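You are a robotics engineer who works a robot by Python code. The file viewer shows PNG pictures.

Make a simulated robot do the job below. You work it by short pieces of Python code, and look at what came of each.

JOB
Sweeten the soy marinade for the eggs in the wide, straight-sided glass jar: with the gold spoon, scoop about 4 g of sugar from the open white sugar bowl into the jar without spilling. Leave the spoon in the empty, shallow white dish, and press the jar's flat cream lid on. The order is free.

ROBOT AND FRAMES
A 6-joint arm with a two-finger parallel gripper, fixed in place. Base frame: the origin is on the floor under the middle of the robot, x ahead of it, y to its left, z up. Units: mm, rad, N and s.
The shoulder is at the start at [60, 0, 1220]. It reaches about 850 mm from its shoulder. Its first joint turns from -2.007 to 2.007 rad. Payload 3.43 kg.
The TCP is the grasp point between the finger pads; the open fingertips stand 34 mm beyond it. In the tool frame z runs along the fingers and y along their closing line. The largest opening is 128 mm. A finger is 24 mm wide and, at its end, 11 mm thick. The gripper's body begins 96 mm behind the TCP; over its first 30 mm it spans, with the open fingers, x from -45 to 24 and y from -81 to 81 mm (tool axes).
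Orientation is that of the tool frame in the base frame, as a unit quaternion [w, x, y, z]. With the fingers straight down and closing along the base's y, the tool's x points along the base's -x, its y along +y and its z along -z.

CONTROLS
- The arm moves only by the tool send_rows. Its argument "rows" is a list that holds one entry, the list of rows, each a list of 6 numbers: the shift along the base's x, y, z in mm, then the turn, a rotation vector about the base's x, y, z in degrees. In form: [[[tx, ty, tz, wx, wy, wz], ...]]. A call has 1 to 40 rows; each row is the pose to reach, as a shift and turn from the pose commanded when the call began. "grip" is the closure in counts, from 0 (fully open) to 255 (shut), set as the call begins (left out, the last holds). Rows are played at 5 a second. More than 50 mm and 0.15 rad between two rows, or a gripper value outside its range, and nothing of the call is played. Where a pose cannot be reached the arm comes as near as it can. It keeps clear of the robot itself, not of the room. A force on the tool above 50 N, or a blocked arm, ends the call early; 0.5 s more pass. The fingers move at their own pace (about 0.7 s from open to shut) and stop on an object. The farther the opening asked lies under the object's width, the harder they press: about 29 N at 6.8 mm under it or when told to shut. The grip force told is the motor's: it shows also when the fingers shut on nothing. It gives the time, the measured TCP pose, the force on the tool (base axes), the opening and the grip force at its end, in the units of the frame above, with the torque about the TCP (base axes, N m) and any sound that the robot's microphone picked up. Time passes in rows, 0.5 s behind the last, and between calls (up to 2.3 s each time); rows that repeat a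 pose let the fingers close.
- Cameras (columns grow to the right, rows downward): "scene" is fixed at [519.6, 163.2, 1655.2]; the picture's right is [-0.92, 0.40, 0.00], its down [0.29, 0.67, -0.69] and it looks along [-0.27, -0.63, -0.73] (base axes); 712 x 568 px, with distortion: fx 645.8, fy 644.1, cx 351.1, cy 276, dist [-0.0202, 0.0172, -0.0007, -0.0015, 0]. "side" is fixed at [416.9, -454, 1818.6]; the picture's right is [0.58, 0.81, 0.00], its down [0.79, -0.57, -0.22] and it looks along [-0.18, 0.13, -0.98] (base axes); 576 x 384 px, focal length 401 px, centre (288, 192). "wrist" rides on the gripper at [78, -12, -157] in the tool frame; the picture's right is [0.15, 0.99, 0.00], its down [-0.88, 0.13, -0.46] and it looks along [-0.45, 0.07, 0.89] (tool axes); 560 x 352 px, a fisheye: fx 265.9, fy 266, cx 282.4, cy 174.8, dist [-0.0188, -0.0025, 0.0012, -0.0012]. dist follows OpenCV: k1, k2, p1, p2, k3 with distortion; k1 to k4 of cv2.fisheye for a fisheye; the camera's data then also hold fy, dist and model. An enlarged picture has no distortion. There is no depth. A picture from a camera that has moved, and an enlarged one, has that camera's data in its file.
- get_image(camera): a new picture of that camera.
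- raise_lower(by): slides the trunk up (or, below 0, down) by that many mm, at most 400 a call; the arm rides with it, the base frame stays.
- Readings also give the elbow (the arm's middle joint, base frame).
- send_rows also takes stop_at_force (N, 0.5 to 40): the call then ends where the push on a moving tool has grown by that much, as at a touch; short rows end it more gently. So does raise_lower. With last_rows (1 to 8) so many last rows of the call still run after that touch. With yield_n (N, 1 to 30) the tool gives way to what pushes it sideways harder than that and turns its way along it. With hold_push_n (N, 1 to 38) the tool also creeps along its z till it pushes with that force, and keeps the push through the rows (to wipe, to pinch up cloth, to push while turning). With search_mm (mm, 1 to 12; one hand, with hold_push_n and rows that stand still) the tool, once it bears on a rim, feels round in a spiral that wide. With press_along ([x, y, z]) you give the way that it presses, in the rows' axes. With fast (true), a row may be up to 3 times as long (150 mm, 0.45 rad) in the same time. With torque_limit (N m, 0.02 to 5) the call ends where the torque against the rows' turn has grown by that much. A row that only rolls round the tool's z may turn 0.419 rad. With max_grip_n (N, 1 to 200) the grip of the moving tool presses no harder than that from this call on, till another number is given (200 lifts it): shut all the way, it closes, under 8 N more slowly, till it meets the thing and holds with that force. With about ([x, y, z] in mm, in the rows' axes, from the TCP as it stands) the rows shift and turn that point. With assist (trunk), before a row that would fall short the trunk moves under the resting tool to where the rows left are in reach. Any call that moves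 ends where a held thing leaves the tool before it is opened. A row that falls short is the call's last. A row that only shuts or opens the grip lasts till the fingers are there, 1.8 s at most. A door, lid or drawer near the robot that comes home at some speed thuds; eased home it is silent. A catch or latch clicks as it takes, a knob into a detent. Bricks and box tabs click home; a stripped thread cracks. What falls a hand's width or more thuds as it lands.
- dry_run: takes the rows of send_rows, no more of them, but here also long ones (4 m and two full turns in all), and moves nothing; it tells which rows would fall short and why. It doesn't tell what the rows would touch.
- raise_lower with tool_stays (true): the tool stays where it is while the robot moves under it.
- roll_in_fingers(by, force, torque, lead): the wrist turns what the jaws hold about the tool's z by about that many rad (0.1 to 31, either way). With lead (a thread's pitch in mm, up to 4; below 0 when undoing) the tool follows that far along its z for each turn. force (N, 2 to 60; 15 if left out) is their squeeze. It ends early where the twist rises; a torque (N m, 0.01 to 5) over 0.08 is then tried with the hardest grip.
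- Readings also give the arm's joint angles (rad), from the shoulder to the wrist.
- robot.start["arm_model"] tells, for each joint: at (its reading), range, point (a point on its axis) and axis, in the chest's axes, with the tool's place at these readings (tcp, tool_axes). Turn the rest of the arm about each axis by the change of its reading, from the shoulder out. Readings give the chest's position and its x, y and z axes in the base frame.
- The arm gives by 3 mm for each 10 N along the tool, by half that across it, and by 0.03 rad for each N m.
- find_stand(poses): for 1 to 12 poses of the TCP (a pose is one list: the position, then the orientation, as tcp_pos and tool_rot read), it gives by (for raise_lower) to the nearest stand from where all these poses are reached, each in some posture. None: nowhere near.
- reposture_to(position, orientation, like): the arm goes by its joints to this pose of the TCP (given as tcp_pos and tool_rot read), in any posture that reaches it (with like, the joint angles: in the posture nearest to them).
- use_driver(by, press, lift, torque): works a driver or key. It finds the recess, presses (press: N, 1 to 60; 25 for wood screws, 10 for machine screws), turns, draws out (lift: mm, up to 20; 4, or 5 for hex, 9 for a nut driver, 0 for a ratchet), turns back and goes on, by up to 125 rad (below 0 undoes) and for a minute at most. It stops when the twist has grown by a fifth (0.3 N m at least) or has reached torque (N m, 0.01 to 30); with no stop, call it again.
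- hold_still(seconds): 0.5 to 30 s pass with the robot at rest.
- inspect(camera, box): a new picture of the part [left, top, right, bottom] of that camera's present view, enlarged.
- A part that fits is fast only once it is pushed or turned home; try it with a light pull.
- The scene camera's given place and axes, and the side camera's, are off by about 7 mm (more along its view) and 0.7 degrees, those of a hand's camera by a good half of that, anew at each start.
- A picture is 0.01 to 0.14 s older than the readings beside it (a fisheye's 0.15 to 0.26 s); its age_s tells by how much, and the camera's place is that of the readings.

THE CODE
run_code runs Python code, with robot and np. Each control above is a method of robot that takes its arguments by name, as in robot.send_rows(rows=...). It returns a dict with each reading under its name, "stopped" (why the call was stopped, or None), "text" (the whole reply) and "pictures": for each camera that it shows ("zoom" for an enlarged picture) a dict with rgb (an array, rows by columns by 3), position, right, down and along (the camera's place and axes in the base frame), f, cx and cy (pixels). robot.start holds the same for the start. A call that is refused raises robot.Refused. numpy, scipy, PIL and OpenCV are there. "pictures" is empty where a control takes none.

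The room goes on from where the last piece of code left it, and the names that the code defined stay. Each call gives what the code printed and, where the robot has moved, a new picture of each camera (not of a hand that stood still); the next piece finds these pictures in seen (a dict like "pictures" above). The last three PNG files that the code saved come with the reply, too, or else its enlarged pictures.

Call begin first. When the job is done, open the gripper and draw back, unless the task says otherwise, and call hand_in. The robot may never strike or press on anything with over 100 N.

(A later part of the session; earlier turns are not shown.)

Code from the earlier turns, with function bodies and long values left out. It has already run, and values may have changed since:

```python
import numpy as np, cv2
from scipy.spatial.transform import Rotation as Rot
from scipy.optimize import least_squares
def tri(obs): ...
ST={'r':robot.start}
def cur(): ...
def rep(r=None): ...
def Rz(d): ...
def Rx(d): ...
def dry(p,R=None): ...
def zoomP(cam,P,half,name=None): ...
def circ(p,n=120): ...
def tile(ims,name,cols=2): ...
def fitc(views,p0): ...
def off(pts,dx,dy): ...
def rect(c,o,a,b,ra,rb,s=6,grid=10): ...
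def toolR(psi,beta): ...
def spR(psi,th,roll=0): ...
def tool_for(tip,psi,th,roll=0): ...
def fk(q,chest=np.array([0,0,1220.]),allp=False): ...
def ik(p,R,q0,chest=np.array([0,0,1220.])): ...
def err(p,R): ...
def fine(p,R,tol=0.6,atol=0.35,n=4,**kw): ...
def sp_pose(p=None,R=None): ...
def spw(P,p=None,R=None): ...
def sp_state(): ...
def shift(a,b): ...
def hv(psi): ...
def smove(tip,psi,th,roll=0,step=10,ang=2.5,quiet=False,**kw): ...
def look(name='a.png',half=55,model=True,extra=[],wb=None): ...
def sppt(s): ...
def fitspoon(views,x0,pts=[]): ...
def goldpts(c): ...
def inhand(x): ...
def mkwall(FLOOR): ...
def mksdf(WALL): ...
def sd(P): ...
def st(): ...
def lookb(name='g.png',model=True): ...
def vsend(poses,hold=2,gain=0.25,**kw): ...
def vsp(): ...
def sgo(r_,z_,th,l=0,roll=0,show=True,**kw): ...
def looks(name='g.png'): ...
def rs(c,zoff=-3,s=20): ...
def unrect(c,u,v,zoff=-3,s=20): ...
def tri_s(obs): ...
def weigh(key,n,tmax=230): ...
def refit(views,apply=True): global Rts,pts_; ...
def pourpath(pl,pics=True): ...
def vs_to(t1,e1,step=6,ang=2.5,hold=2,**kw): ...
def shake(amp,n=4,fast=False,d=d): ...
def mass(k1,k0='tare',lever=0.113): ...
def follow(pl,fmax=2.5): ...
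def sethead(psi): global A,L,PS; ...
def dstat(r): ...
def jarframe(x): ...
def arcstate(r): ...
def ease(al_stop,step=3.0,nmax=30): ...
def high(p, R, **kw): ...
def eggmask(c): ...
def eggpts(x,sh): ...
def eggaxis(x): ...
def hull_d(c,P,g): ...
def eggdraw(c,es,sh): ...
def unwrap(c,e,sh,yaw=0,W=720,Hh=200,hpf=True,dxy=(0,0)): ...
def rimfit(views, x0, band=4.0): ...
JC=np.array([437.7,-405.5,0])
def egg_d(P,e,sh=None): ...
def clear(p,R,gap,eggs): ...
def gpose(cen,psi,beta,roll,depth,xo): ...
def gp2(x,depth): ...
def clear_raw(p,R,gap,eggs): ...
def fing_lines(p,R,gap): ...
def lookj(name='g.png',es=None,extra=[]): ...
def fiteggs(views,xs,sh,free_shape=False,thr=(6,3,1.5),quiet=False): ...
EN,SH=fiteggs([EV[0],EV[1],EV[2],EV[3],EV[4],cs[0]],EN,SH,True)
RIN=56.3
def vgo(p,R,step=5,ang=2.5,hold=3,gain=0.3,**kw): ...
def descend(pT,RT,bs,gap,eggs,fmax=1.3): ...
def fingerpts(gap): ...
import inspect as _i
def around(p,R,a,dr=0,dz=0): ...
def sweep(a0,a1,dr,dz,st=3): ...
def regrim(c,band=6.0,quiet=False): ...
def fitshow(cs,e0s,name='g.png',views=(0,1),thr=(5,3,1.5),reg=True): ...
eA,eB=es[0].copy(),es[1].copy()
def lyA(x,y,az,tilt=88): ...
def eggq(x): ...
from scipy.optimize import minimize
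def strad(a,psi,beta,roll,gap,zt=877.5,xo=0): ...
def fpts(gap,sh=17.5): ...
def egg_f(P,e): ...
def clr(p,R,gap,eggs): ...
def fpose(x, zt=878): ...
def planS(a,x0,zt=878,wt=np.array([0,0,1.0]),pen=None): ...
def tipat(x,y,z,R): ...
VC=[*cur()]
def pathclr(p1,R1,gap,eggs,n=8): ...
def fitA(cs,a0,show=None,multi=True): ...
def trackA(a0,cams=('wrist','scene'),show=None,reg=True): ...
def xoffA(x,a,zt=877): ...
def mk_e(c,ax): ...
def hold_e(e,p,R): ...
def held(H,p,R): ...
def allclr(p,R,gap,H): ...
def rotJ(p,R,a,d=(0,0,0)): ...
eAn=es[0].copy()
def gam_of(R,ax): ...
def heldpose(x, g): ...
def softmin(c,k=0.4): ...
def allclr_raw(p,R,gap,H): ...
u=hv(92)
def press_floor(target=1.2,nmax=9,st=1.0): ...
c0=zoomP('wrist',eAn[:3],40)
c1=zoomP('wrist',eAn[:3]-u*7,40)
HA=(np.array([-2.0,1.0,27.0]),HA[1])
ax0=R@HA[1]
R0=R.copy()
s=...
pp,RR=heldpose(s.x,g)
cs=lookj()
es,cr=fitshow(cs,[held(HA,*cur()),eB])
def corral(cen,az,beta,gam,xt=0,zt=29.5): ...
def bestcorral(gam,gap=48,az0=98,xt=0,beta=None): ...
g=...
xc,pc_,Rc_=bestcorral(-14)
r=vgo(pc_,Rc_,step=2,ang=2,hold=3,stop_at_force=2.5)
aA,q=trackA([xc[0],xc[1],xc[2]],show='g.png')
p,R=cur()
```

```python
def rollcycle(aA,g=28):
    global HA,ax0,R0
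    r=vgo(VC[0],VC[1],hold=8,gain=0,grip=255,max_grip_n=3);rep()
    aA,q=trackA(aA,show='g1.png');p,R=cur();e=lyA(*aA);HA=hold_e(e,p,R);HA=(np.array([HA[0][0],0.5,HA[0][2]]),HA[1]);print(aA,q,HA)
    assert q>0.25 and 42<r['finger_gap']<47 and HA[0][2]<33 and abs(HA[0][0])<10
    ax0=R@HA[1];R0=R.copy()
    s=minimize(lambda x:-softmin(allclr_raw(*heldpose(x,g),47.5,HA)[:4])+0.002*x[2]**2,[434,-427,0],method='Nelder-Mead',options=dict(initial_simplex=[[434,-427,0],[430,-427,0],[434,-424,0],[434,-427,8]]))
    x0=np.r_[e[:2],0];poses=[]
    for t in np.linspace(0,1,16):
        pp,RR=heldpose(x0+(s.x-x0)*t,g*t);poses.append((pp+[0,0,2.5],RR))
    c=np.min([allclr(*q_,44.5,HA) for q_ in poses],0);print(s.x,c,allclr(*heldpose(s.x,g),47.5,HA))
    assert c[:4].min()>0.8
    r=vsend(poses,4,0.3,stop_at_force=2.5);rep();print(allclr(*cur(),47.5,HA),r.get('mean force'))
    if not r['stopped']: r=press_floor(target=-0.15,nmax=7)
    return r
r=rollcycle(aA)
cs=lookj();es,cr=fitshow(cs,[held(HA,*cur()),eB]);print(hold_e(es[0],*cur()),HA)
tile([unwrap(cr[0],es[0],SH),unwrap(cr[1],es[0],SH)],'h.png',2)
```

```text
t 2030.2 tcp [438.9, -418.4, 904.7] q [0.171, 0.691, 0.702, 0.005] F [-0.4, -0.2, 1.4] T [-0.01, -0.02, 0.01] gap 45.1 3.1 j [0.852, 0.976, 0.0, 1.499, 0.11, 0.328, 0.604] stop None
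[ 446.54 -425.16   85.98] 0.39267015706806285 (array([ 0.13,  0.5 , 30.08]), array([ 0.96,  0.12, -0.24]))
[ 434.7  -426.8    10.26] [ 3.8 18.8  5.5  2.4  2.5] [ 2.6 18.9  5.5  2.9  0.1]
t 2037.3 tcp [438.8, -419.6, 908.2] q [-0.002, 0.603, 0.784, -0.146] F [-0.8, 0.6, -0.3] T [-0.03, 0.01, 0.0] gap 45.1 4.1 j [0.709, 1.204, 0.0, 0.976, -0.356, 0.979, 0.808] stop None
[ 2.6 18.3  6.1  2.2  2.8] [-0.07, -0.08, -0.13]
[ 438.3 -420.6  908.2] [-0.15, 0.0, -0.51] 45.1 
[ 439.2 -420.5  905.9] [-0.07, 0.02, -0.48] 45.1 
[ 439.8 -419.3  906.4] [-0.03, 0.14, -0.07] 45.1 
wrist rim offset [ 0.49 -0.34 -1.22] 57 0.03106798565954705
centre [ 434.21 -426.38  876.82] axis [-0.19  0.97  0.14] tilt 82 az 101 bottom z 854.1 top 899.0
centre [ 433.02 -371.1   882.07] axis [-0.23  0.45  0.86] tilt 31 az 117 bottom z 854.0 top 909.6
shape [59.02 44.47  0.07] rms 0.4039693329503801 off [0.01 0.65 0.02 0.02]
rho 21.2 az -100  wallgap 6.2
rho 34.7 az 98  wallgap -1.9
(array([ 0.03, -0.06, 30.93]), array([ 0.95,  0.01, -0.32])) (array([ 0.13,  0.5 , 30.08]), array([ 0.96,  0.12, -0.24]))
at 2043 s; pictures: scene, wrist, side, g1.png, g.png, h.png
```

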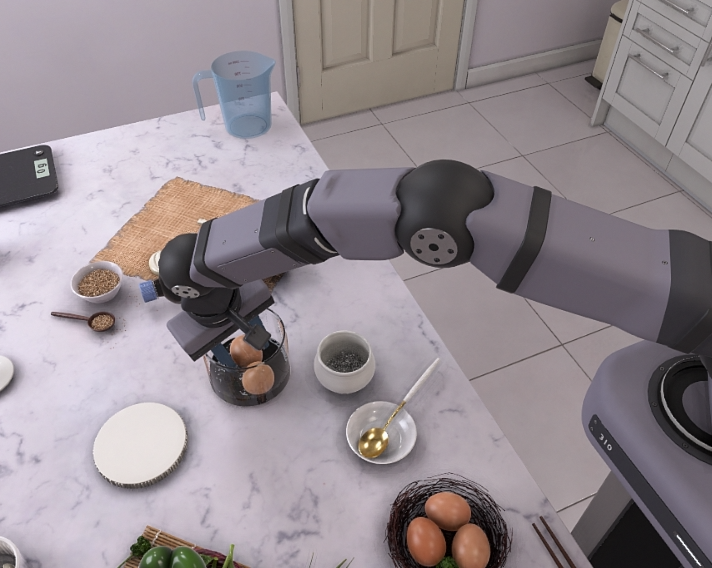

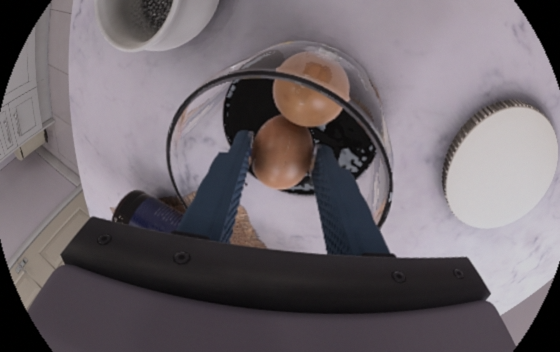

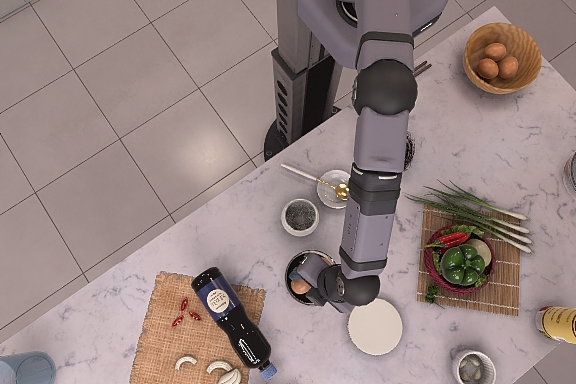

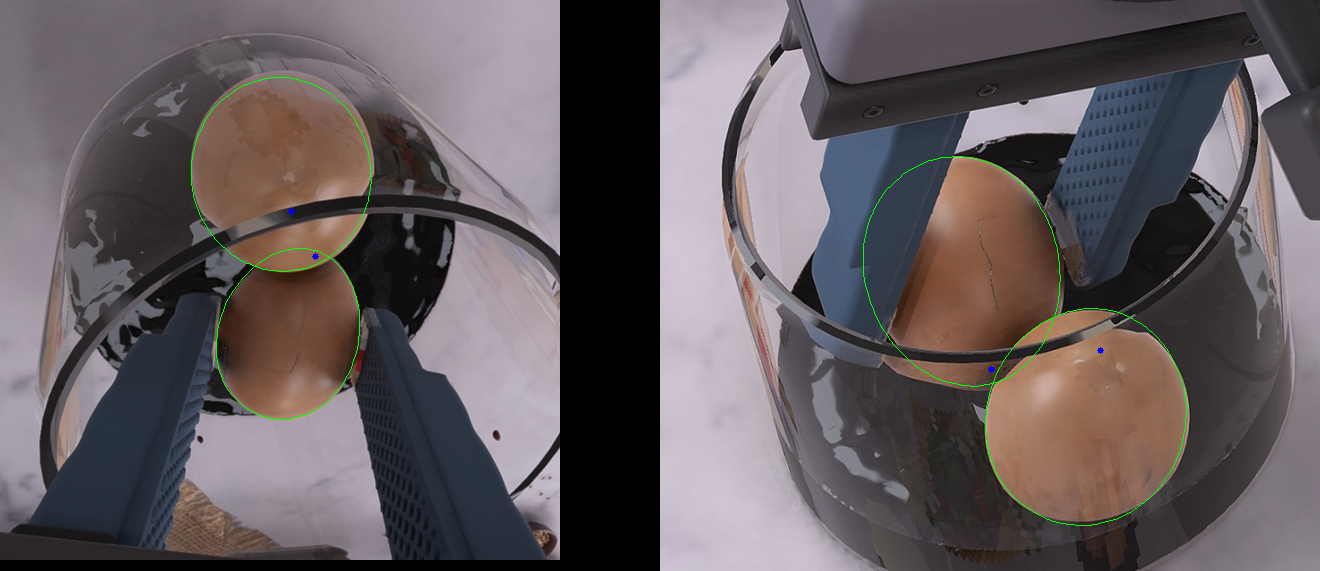

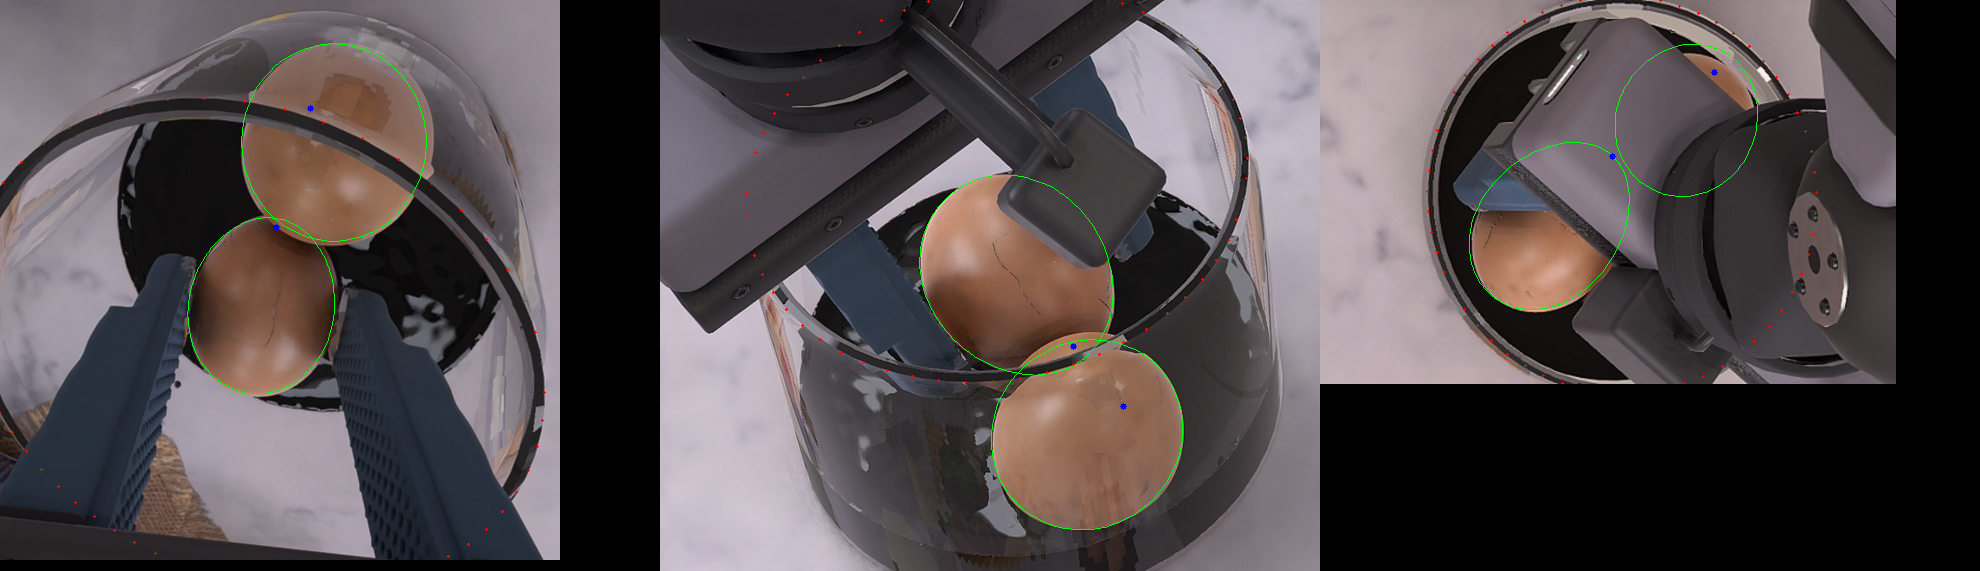

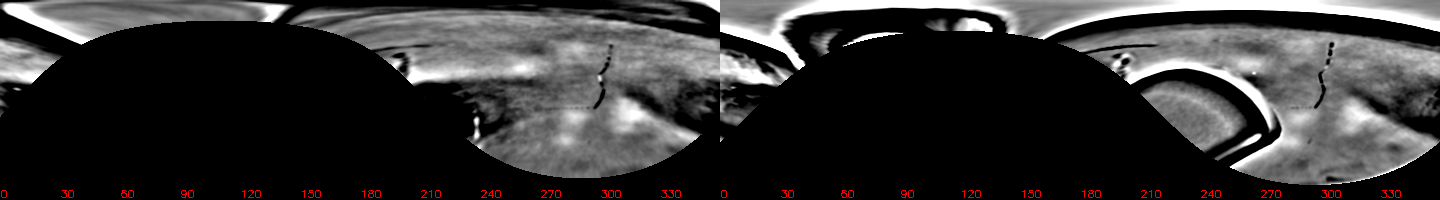

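```python
for b in (-24,-28,-32,-35): bestcorral(0,gap=47.5,xt=4,beta=b)
xc,pc_,Rc_=bestcorral(0,gap=47.5,xt=2,beta=-20)
print('path',pathclr(pc_,Rc_,48,[eB]))
r=vgo(VC[0],VC[1],hold=5,gain=0,grip=160);rep()
r=vgo(pc_,Rc_,step=2,ang=2,hold=3,stop_at_force=2.5);rep();print(r.get('mean force'))
aA,q=trackA([xc[0],xc[1],xc[2]],show='g.png');print(aA,q);p,R=cur();print('A in tool',(lyA(*aA)[:3]-p)@R,'gam',gam_of(R,hv(aA[2])))
tile([unwrap(c,lyA(*aA),SH) for c in ST['cs']],'h.png',2)
```

```text
0 [ 440.91 -427.86   98.17  -24.  ] [ 4.04 25.46] 3.786989700506066
0 [ 440.92 -427.94   98.17  -28.  ] [ 4.13 23.52] 3.868908559442122
0 [ 440.94 -428.05   98.17  -32.  ] [ 4.26 21.35] 3.9767580058472496
0 [ 441.13 -429.9    98.    -35.  ] [ 2.98 20.88] 2.782906401601124
0 [ 440.98 -428.34   98.17  -20.  ] [ 4.98 25.78] 4.299991706113907
path [ 2.71 18.59]
t 2046.9 tcp [439.9, -419.6, 906.9] q [0.001, 0.6, 0.787, -0.145] F [-0.1, -0.6, -0.4] T [0.01, -0.01, 0.01] gap 49.0 0.0 j [0.709, 1.208, 0.0, 0.981, -0.356, 0.967, 0.803] stop None
t 2049.6 tcp [439.3, -419.9, 906.1] q [0.13, 0.645, 0.745, -0.113] F [-0.3, 0.4, 0.4] T [-0.02, -0.03, -0.01] gap 48.6 0.2 j [0.74, 1.021, 0.0, 1.396, -0.466, 0.501, 1.072] stop None
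[0.17, -0.12, 0.19]
[ 437.43 -423.04   93.91] 0.31521739130434784
A in tool [ 7.4  -2.28 28.9 ] gam 0.03846975745437875
at 2050 s; pictures: scene, wrist, side, g.png, h.png
```

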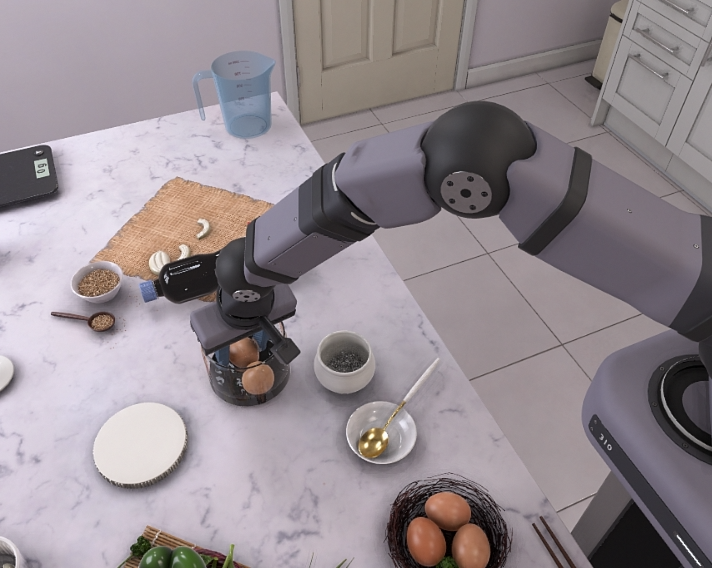

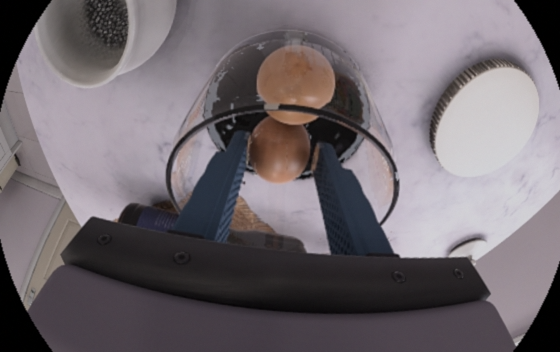

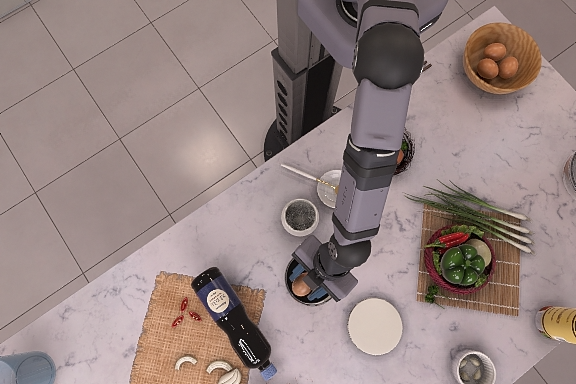

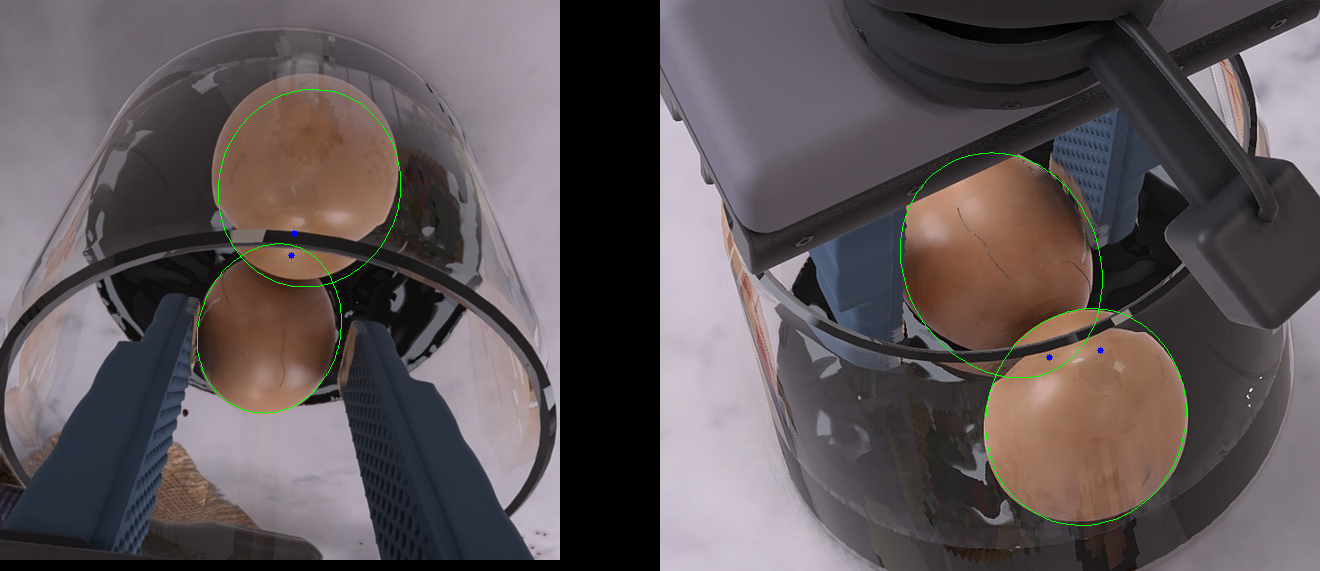

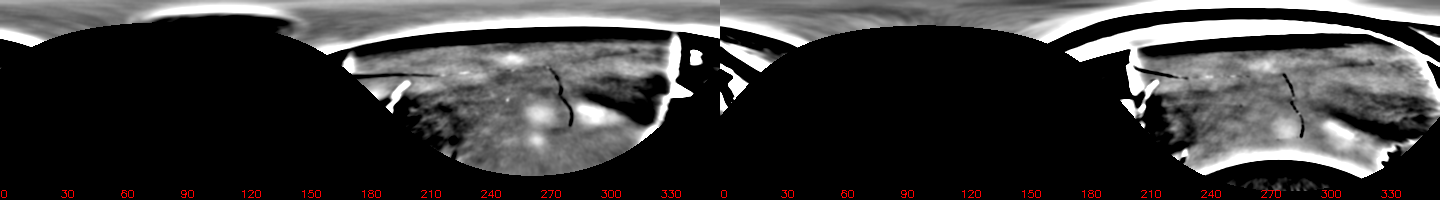

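```python
def fitA5(cs,e0,show=None,floor=True,mB=4.0):
    gs=[]
    for c in cs:
        g=eggmask(c)[::4];g=g[hull_d(c,eggq(eB),g)>mB];gs.append(g)
    wv=np.repeat([0.8 if c['cam']=='wrist' else 5 for c in cs],2)
    def f(x):
        P=eggpts(x[:5],SH)
        return np.concatenate([hull_d(c,P+x[5+2*k]*c['right']+x[6+2*k]*c['down'],g) for k,(c,g) in enumerate(zip(cs,gs)) if len(g)]+[x[5:]*wv*0.3,[0.5*(P[:,2].min()-854.2)*floor]])
    x=np.r_[e0,np.zeros(2*len(cs))]
    for fs in (1.5,0.6,0.3):
        s=least_squares(f,x,loss='cauchy',f_scale=fs,x_scale=np.r_[1,1,1,.04,.04,np.ones(2*len(cs))],max_nfev=15);x=s.x
    e=x[:5];a=eggaxis(e)
    print('A',e[:3],'tilt %.0f az %.0f'%(np.degrees(np.arccos(a[2])),np.degrees(np.arctan2(a[1],a[0]))),'bottom %.1f'%eggpts(e,SH)[:,2].min(),'rho %.1f azw %.0f wallgap %.1f'%(np.linalg.norm((e[:3]-JC)[:2]),np.degrees(np.arctan2(*(e[:3]-JC)[1::-1]))%360,RIN-np.hypot(*(eggpts(e,SH)-JC)[:,:2].T).max()),'inl %.2f'%np.mean(np.abs(s.fun)<0.6),'off',x[5:])
    if show: tile([eggdraw(dict(c,position=c['position']-x[5+2*k]*c['right']-x[6+2*k]*c['down']),[e],SH)[:,:660] for k,c in enumerate(cs)],show,len(cs))
    return e
def views(cams=('wrist','scene','side'),P=None,h=62):
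    cs=[zoomP(k,JC+[0,0,895] if P is None else P,h) for k in cams]
    return [regrim(c,quiet=True) if c['cam']=='wrist' else c for c in cs]
vs=views()
eAn=fitA5(vs,lyA(438,-426,103,76),'g.png')
tile([unwrap(c,eAn,SH) for c in vs],'h.png',2);print(hold_e(eAn,*cur()))
```

```text
A [ 436.57 -425.42  870.24] tilt 80 az 102 bottom 847.4 rho 19.9 azw 267 wallgap 7.3 inl 0.38 off [ 2.24  3.56  0.04  0.03 -0.    4.49]
(array([ 7.4 , -3.47, 35.45]), array([ 0.86, -0.07, -0.5 ]))
at 2053 s; pictures: g.png, h.png
```

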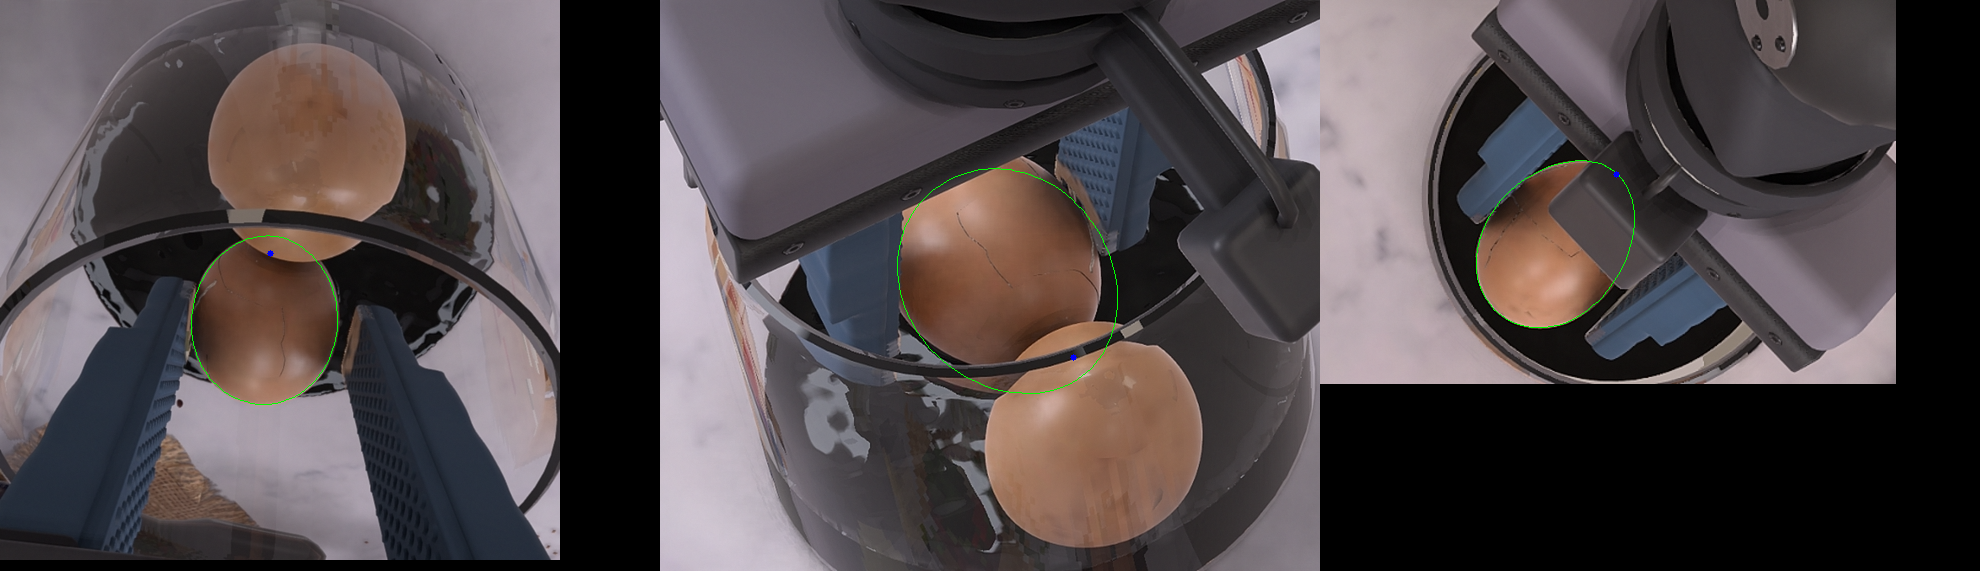

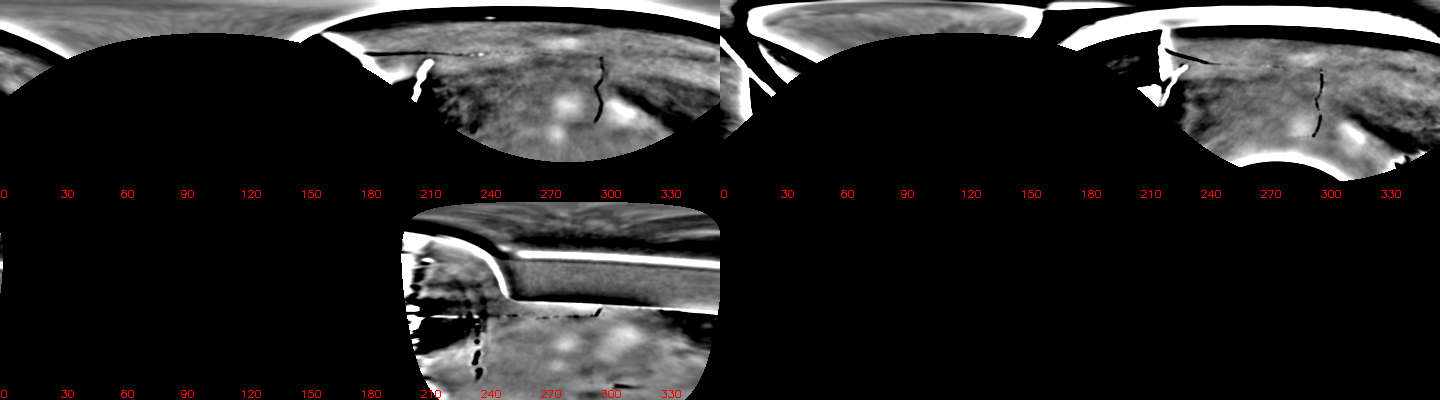

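```python
def fitA5(cs,e0,show=None,floor=True,mB=4.0,other=None):
    gs=[];eo=eB if other is None else other
    for c in cs:
        g=eggmask(c)[::4];g=g[(hull_d(c,eggq(eo),g)>mB)&(np.abs(hull_d(c,eggq(e0),g))<7)];gs.append(g)
    wv=np.repeat([1.0 if c['cam']=='wrist' else 4 for c in cs],2)
    x=np.r_[e0,np.zeros(2*len(cs))]
    for fs in (1.5,0.6,0.3):
        def f(x):
            P=eggpts(x[:5],SH)
            d=np.concatenate([hull_d(c,P+x[5+2*k]*c['right']+x[6+2*k]*c['down'],g) for k,(c,g) in enumerate(zip(cs,gs)) if len(g)])
            ST['d']=d
            return np.r_[np.sign(d)*fs*np.sqrt(np.log1p((d/fs)**2)),x[5:]*wv*0.6,1.0*(P[:,2].min()-854.4)*floor]
        s=least_squares(f,x,x_scale=np.r_[1,1,1,.04,.04,np.ones(2*len(cs))],max_nfev=15);x=s.x
    f(x);e=x[:5];a=eggaxis(e)
    print('egg',e[:3],'tilt %.0f az %.0f'%(np.degrees(np.arccos(a[2])),np.degrees(np.arctan2(a[1],a[0]))),'bottom %.1f'%eggpts(e,SH)[:,2].min(),'rho %.1f azw %.0f wallgap %.1f'%(np.linalg.norm((e[:3]-JC)[:2]),np.degrees(np.arctan2(*(e[:3]-JC)[1::-1]))%360,RIN-np.hypot(*(eggpts(e,SH)-JC)[:,:2].T).max()),'inl %.2f'%np.mean(np.abs(ST['d'])<0.6),'off',x[5:])
    if show: tile([eggdraw(dict(c,position=c['position']-x[5+2*k]*c['right']-x[6+2*k]*c['down']),[e],SH)[:,:660] for k,c in enumerate(cs)],show,len(cs))
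    return e
eAn=fitA5(vs,lyA(438.5,-427,102,80),'g1.png');print(hold_e(eAn,*cur()))
for az in (98,100,102):
  for b in (-30,-32,-34):
    p_,R_=corral(eAn[:2],az,b,0,xt=3.5,zt=29.5);print(az,b,clr(p_,R_,48.6,[eAn,eB]),pathclr(p_,R_,48.6,[eAn,eB]),np.round(ik(p_,R_,np.array(ST['r']['joint angles']))[0] if False else 0,2))
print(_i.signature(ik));dry(p_,R_)
```

```text
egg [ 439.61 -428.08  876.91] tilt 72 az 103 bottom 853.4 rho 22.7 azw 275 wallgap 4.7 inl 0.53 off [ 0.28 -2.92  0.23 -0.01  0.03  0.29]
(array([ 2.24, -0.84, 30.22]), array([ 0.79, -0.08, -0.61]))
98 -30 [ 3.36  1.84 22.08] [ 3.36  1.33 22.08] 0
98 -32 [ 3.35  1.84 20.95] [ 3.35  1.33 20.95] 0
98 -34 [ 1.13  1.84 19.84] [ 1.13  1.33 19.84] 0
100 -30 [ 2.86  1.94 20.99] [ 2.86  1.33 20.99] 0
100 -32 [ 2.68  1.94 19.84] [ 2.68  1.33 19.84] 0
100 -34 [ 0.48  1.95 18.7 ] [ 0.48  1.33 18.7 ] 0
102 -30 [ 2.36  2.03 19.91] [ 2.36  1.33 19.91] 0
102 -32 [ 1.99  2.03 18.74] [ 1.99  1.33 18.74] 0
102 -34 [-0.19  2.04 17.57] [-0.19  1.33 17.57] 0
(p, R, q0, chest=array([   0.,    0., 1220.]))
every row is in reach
at 2056 s; pictures: scene, wrist, side, g1.png
```

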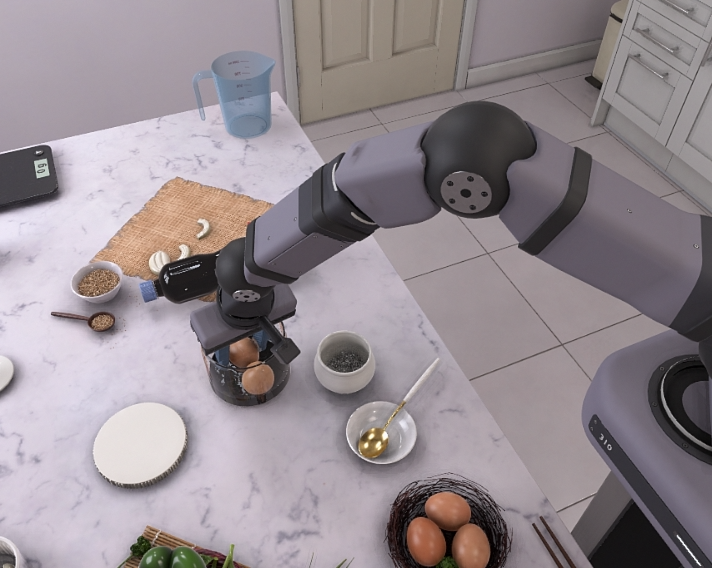

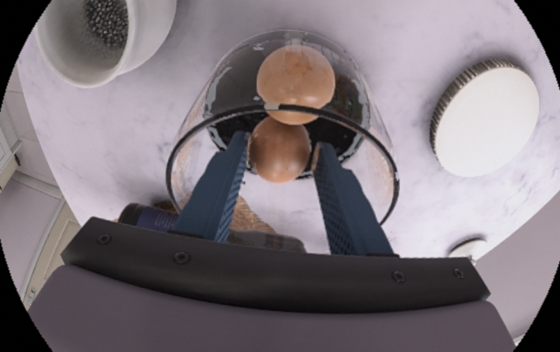

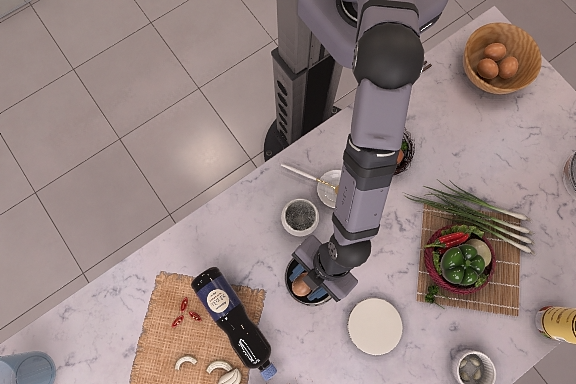

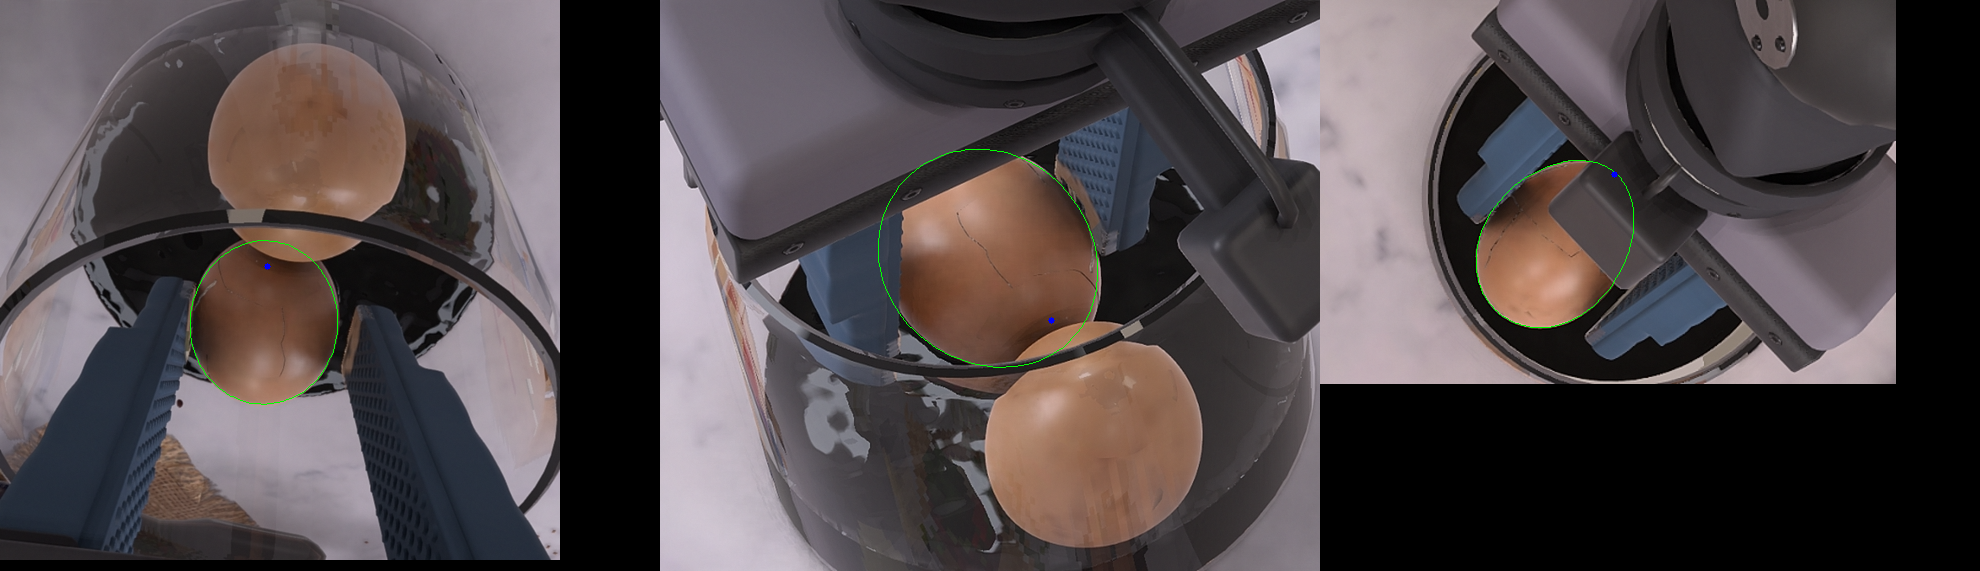

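```python
p_,R_=corral(eAn[:2]+[0.3,0],99,-31,0,xt=4.0,zt=29.0);print(clr(p_,R_,48.6,[eAn,eB]))
r=vgo(p_,R_,step=2,ang=1.2,hold=4,stop_at_force=2.5);rep();print(r.get('mean force'),clr(*cur(),48.6,[eAn,eB]))
vs=views();eAn=fitA5(vs,eAn,'g.png');print(hold_e(eAn,*cur()))
```

```text
[ 2.83  1.96 21.56]
t 2061.2 tcp [438.9, -416.5, 903.6] q [0.203, 0.625, 0.734, -0.171] F [0.8, 0.0, -0.4] T [0.01, 0.0, 0.0] gap 48.6 0.0 j [0.681, 0.988, 0.0, 1.578, -1.161, 0.38, 1.791] stop None
[-0.08, -0.07, 0.12] [ 3.53  1.03 21.98]
egg [ 440.16 -427.95  877.34] tilt 77 az 102 bottom 854.2 rho 22.6 azw 276 wallgap 4.5 inl 0.65 off [-0.23 -1.59  0.2  -0.13  0.17  0.2 ]
(array([ 3.56, -0.66, 28.45]), array([ 0.72, -0.05, -0.69]))
at 2062 s; pictures: scene, wrist, side, g.png
```

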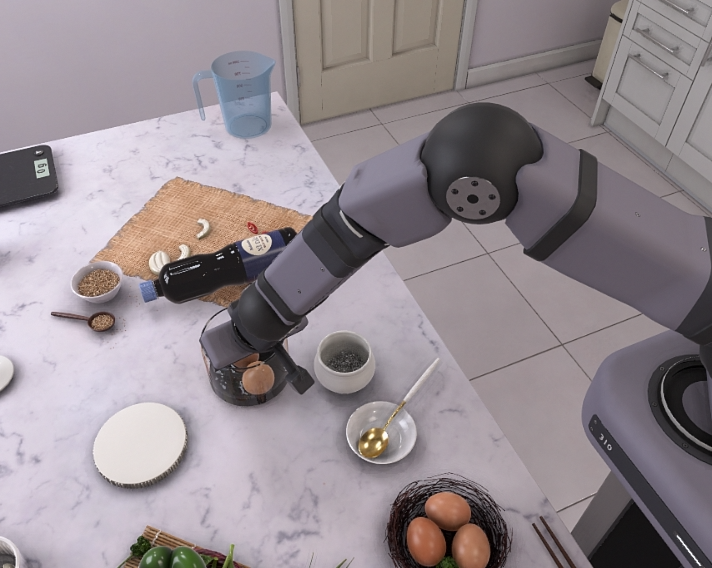

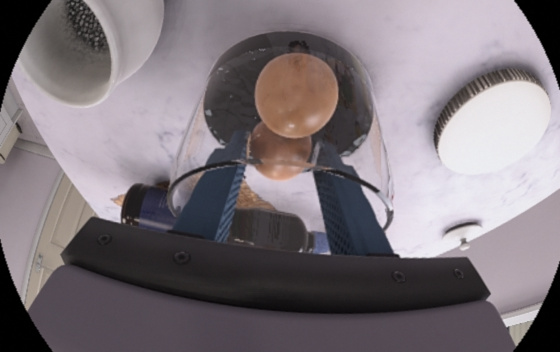

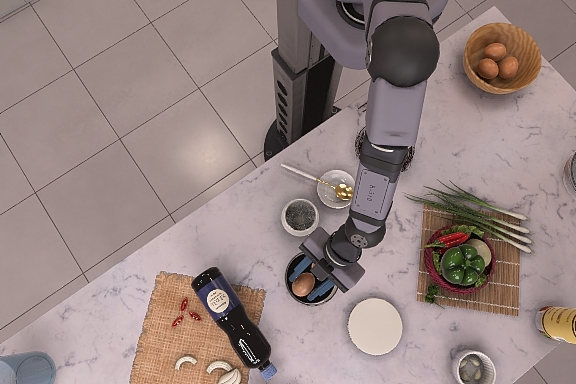

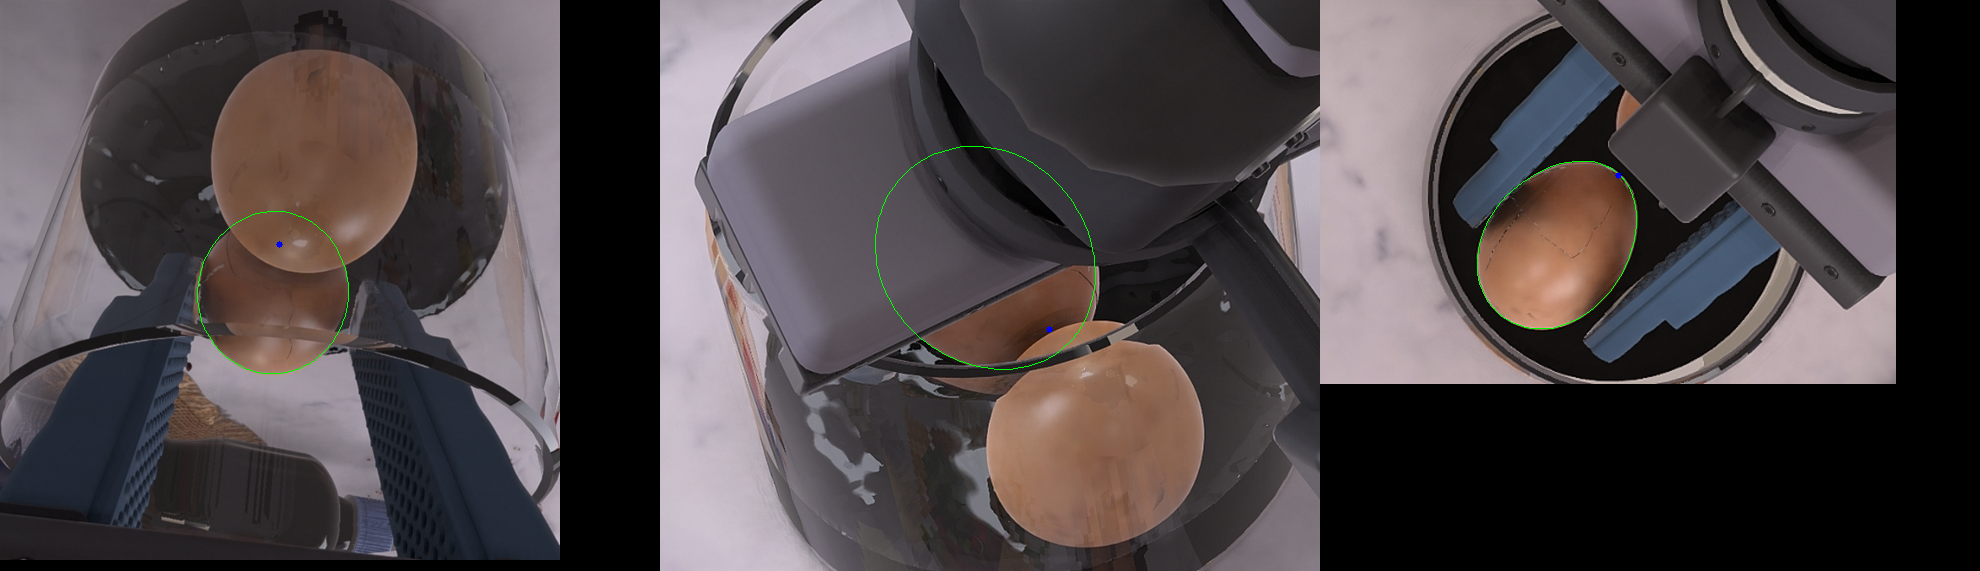

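```python
r=vgo(VC[0],VC[1],hold=8,gain=0,grip=255,max_grip_n=5);rep();print(r.get('mean force'))
p,R=cur();HA=hold_e(eAn,p,R);HA=(np.array([HA[0][0],0.3,HA[0][2]]),HA[1])
def epose(x): # [ex,ey,ez,psi,beta,roll]
    R=toolR(x[3],x[4])@Rx(x[5]);return np.array(x[:3])-R@HA[0],R
def epath(keys,step=3,ang=2.5):
    out=[]
    for a,b in zip(keys[:-1],keys[1:]):
        a=np.array(a,float);b=np.array(b,float);n=int(max(1,np.ceil(np.linalg.norm(b[:3]-a[:3])/step),np.ceil(np.linalg.norm(b[3:]-a[3:])/ang)))
        out+=[epose(a+(b-a)*i/n) for i in range(1,n+1)]
    return out
e_=held(HA,p,R);k0=[*e_[:3],99,-31,0]
keys=[k0,[440.2,-428,884,99,-27,0],[440,-426,900,99,-14,0],[439,-415,926,99,0,0]]
ps=epath(keys);c=np.min([allclr(*q_,44.5,HA) for q_ in ps],0);print(len(ps),c)
assert 42<r['finger_gap']<47 and c[:4].min()>2.5
r=vsend(epath(keys[:2]),4,0.3,stop_at_force=2.5);rep();print(r.get('mean force'))
if not r['stopped'] and r['mean force'][2]<-0.15:
    r=vsend(epath(keys[1:]),4,0.3,stop_at_force=2.5);rep();print(r.get('mean force'))
vs=views(P=JC+[0,0,915]);eAn=fitA5(vs,held(HA,*cur()),'g.png',floor=False);print(hold_e(eAn,*cur()),HA)
tile([unwrap(c,eAn,SH) for c in vs[:2]],'h.png',2)
```

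```text
t 2071.2 tcp [438.8, -416.5, 903.6] q [0.203, 0.625, 0.734, -0.171] F [0.4, -0.7, 0.8] T [0.0, 0.02, 0.0] gap 43.3 3.2 j [0.681, 0.988, 0.0, 1.578, -1.161, 0.38, 1.791] stop None
[0.01, -0.09, -0.14]
19 [ 4.2 22.4  4.6  5.   2.2]
t 2073.0 tcp [438.8, -418.7, 912.8] q [0.177, 0.631, 0.74, -0.153] F [-0.4, 0.9, -1.1] T [-0.01, -0.01, -0.01] gap 43.3 2.9 j [0.703, 0.974, 0.0, 1.532, -0.869, 0.403, 1.48] stop None
[-0.16, -0.05, -0.17]
t 2077.3 tcp [439.8, -419.1, 952.7] q [0.001, 0.649, 0.761, -0.001] F [0.3, -0.3, -1.2] T [0.02, 0.01, 0.05] gap 43.3 3.3 j [0.834, 1.114, 0.0, 0.958, -0.002, 1.068, 0.579] stop None
[0.43, -0.15, -0.87]
Traceback (most recent call last):
  File "code128", line 18, in <module>
    vs=views(P=JC+[0,0,915]);eAn=fitA5(vs,held(HA,*cur()),'g.png',floor=False);print(hold_e(eAn,*cur()),HA)
                                 ~~~~~^^^^^^^^^^^^^^^^^^^^^^^^^^^^^^^^^^^^^^^^
  File "code126", line 4, in fitA5
    g=eggmask(c)[::4];g=g[(hull_d(c,eggq(eo),g)>mB)&(np.abs(hull_d(c,eggq(e0),g))<7)];gs.append(g)
      ~~~~~~~^^^
  File "code74", line 7, in eggmask
    return np.concatenate([k[:,0] for k in cn if len(k)>100]).astype(float)
           ~~~~~~~~~~~~~~^^^^^^^^^^^^^^^^^^^^^^^^^^^^^^^^^^^^
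ValueError: need at least one array to concatenate
at 2078 s; pictures: scene, wrist, side, 3045_zoom.png, 3046_zoom.png, 3047_zoom.png
```

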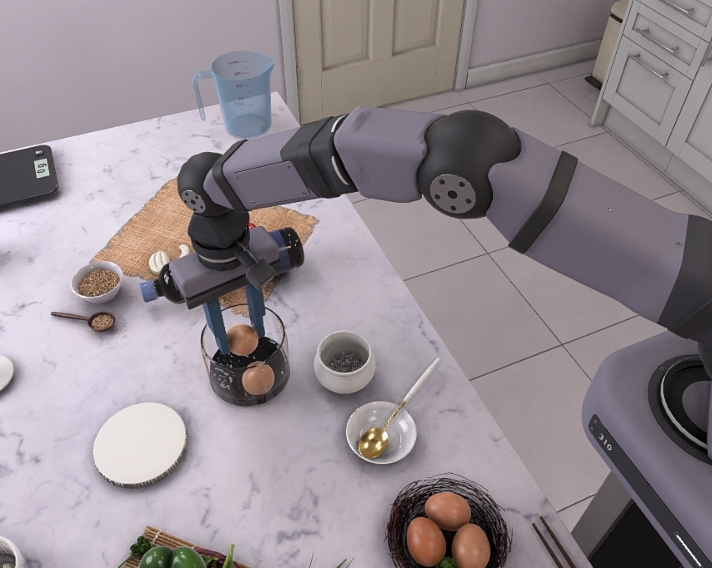

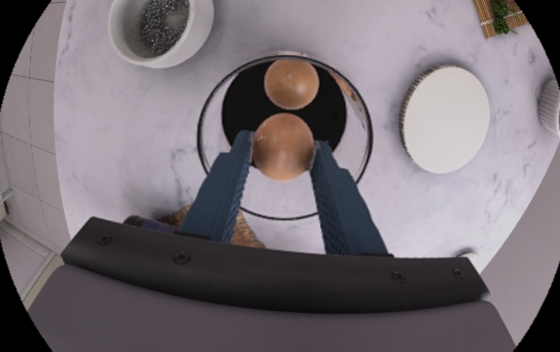

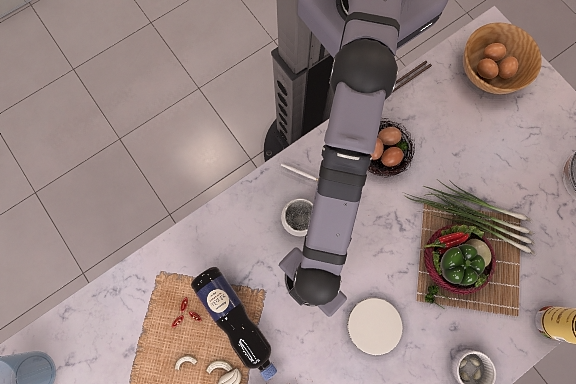

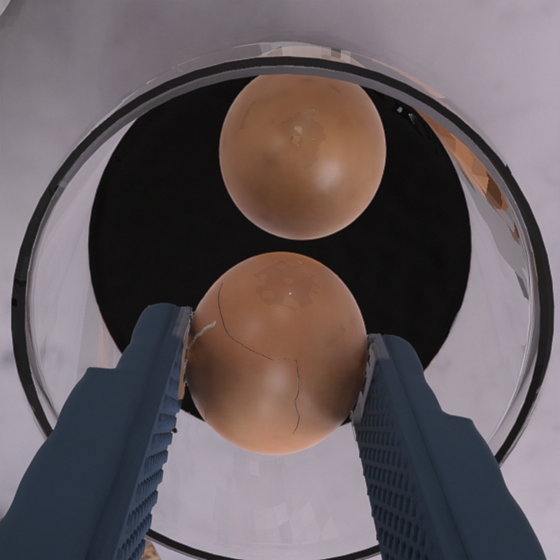

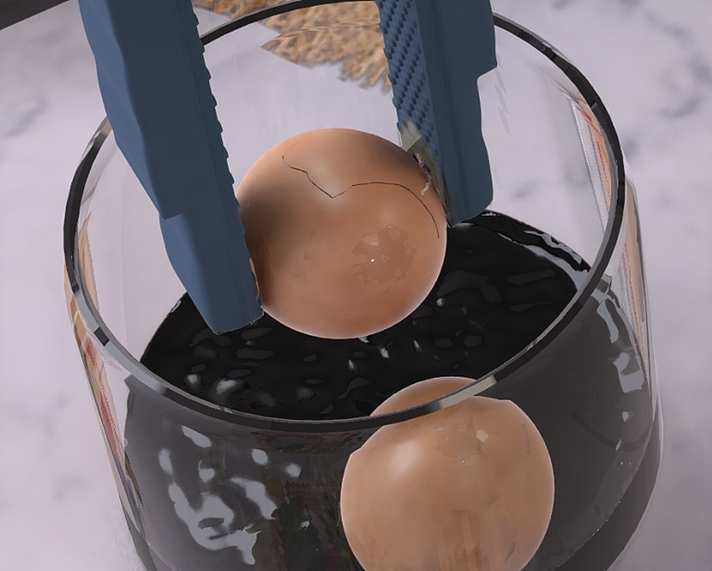

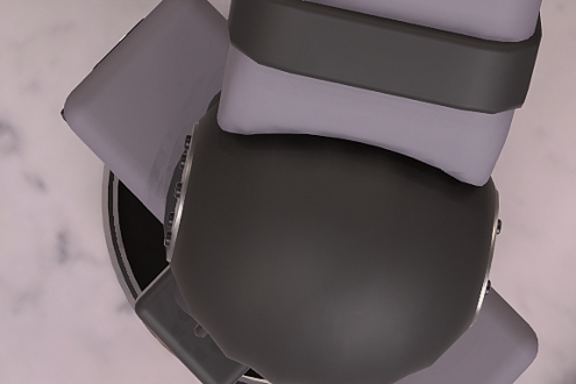

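```python
eAn=fitA5(vs[:2],held(HA,*cur()),'g.png',floor=False);print(hold_e(eAn,*cur()),HA)
tile([unwrap(c,eAn,SH) for c in vs[:2]],'h.png',2)
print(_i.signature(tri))
def hit_egg(c,u,v,e):
    d=c['along']+c['right']*(u-c['cx'])/c['f']+c['down']*(v-c['cy'])/c['f'];d/=np.linalg.norm(d)
    t0=(e[:3]-c['position'])@d;ts=np.arange(t0-40,t0,0.1);P=c['position']+ts[:,None]*d;i=np.argmax(egg_f(P,e)<0);a=P[i]-e[:3];a/=np.linalg.norm(a)
    return a,np.degrees(np.arccos(a[2])),np.degrees(np.arctan2(a[1],a[0]))
print(hit_egg(vs[0],290,293,eAn),hit_egg(vs[1],372,260,eAn),'B',hit_egg(vs[0],297,130,eB))
```

```text
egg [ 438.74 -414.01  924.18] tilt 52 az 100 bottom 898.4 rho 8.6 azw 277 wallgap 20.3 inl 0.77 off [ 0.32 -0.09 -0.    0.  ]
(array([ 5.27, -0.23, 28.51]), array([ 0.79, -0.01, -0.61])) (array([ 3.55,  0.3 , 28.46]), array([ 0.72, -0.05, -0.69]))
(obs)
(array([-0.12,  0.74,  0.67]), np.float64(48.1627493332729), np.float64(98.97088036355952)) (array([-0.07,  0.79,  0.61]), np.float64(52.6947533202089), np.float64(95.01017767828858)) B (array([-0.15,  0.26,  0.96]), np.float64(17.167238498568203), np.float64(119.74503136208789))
at 2078 s; pictures: g.png, h.png
```

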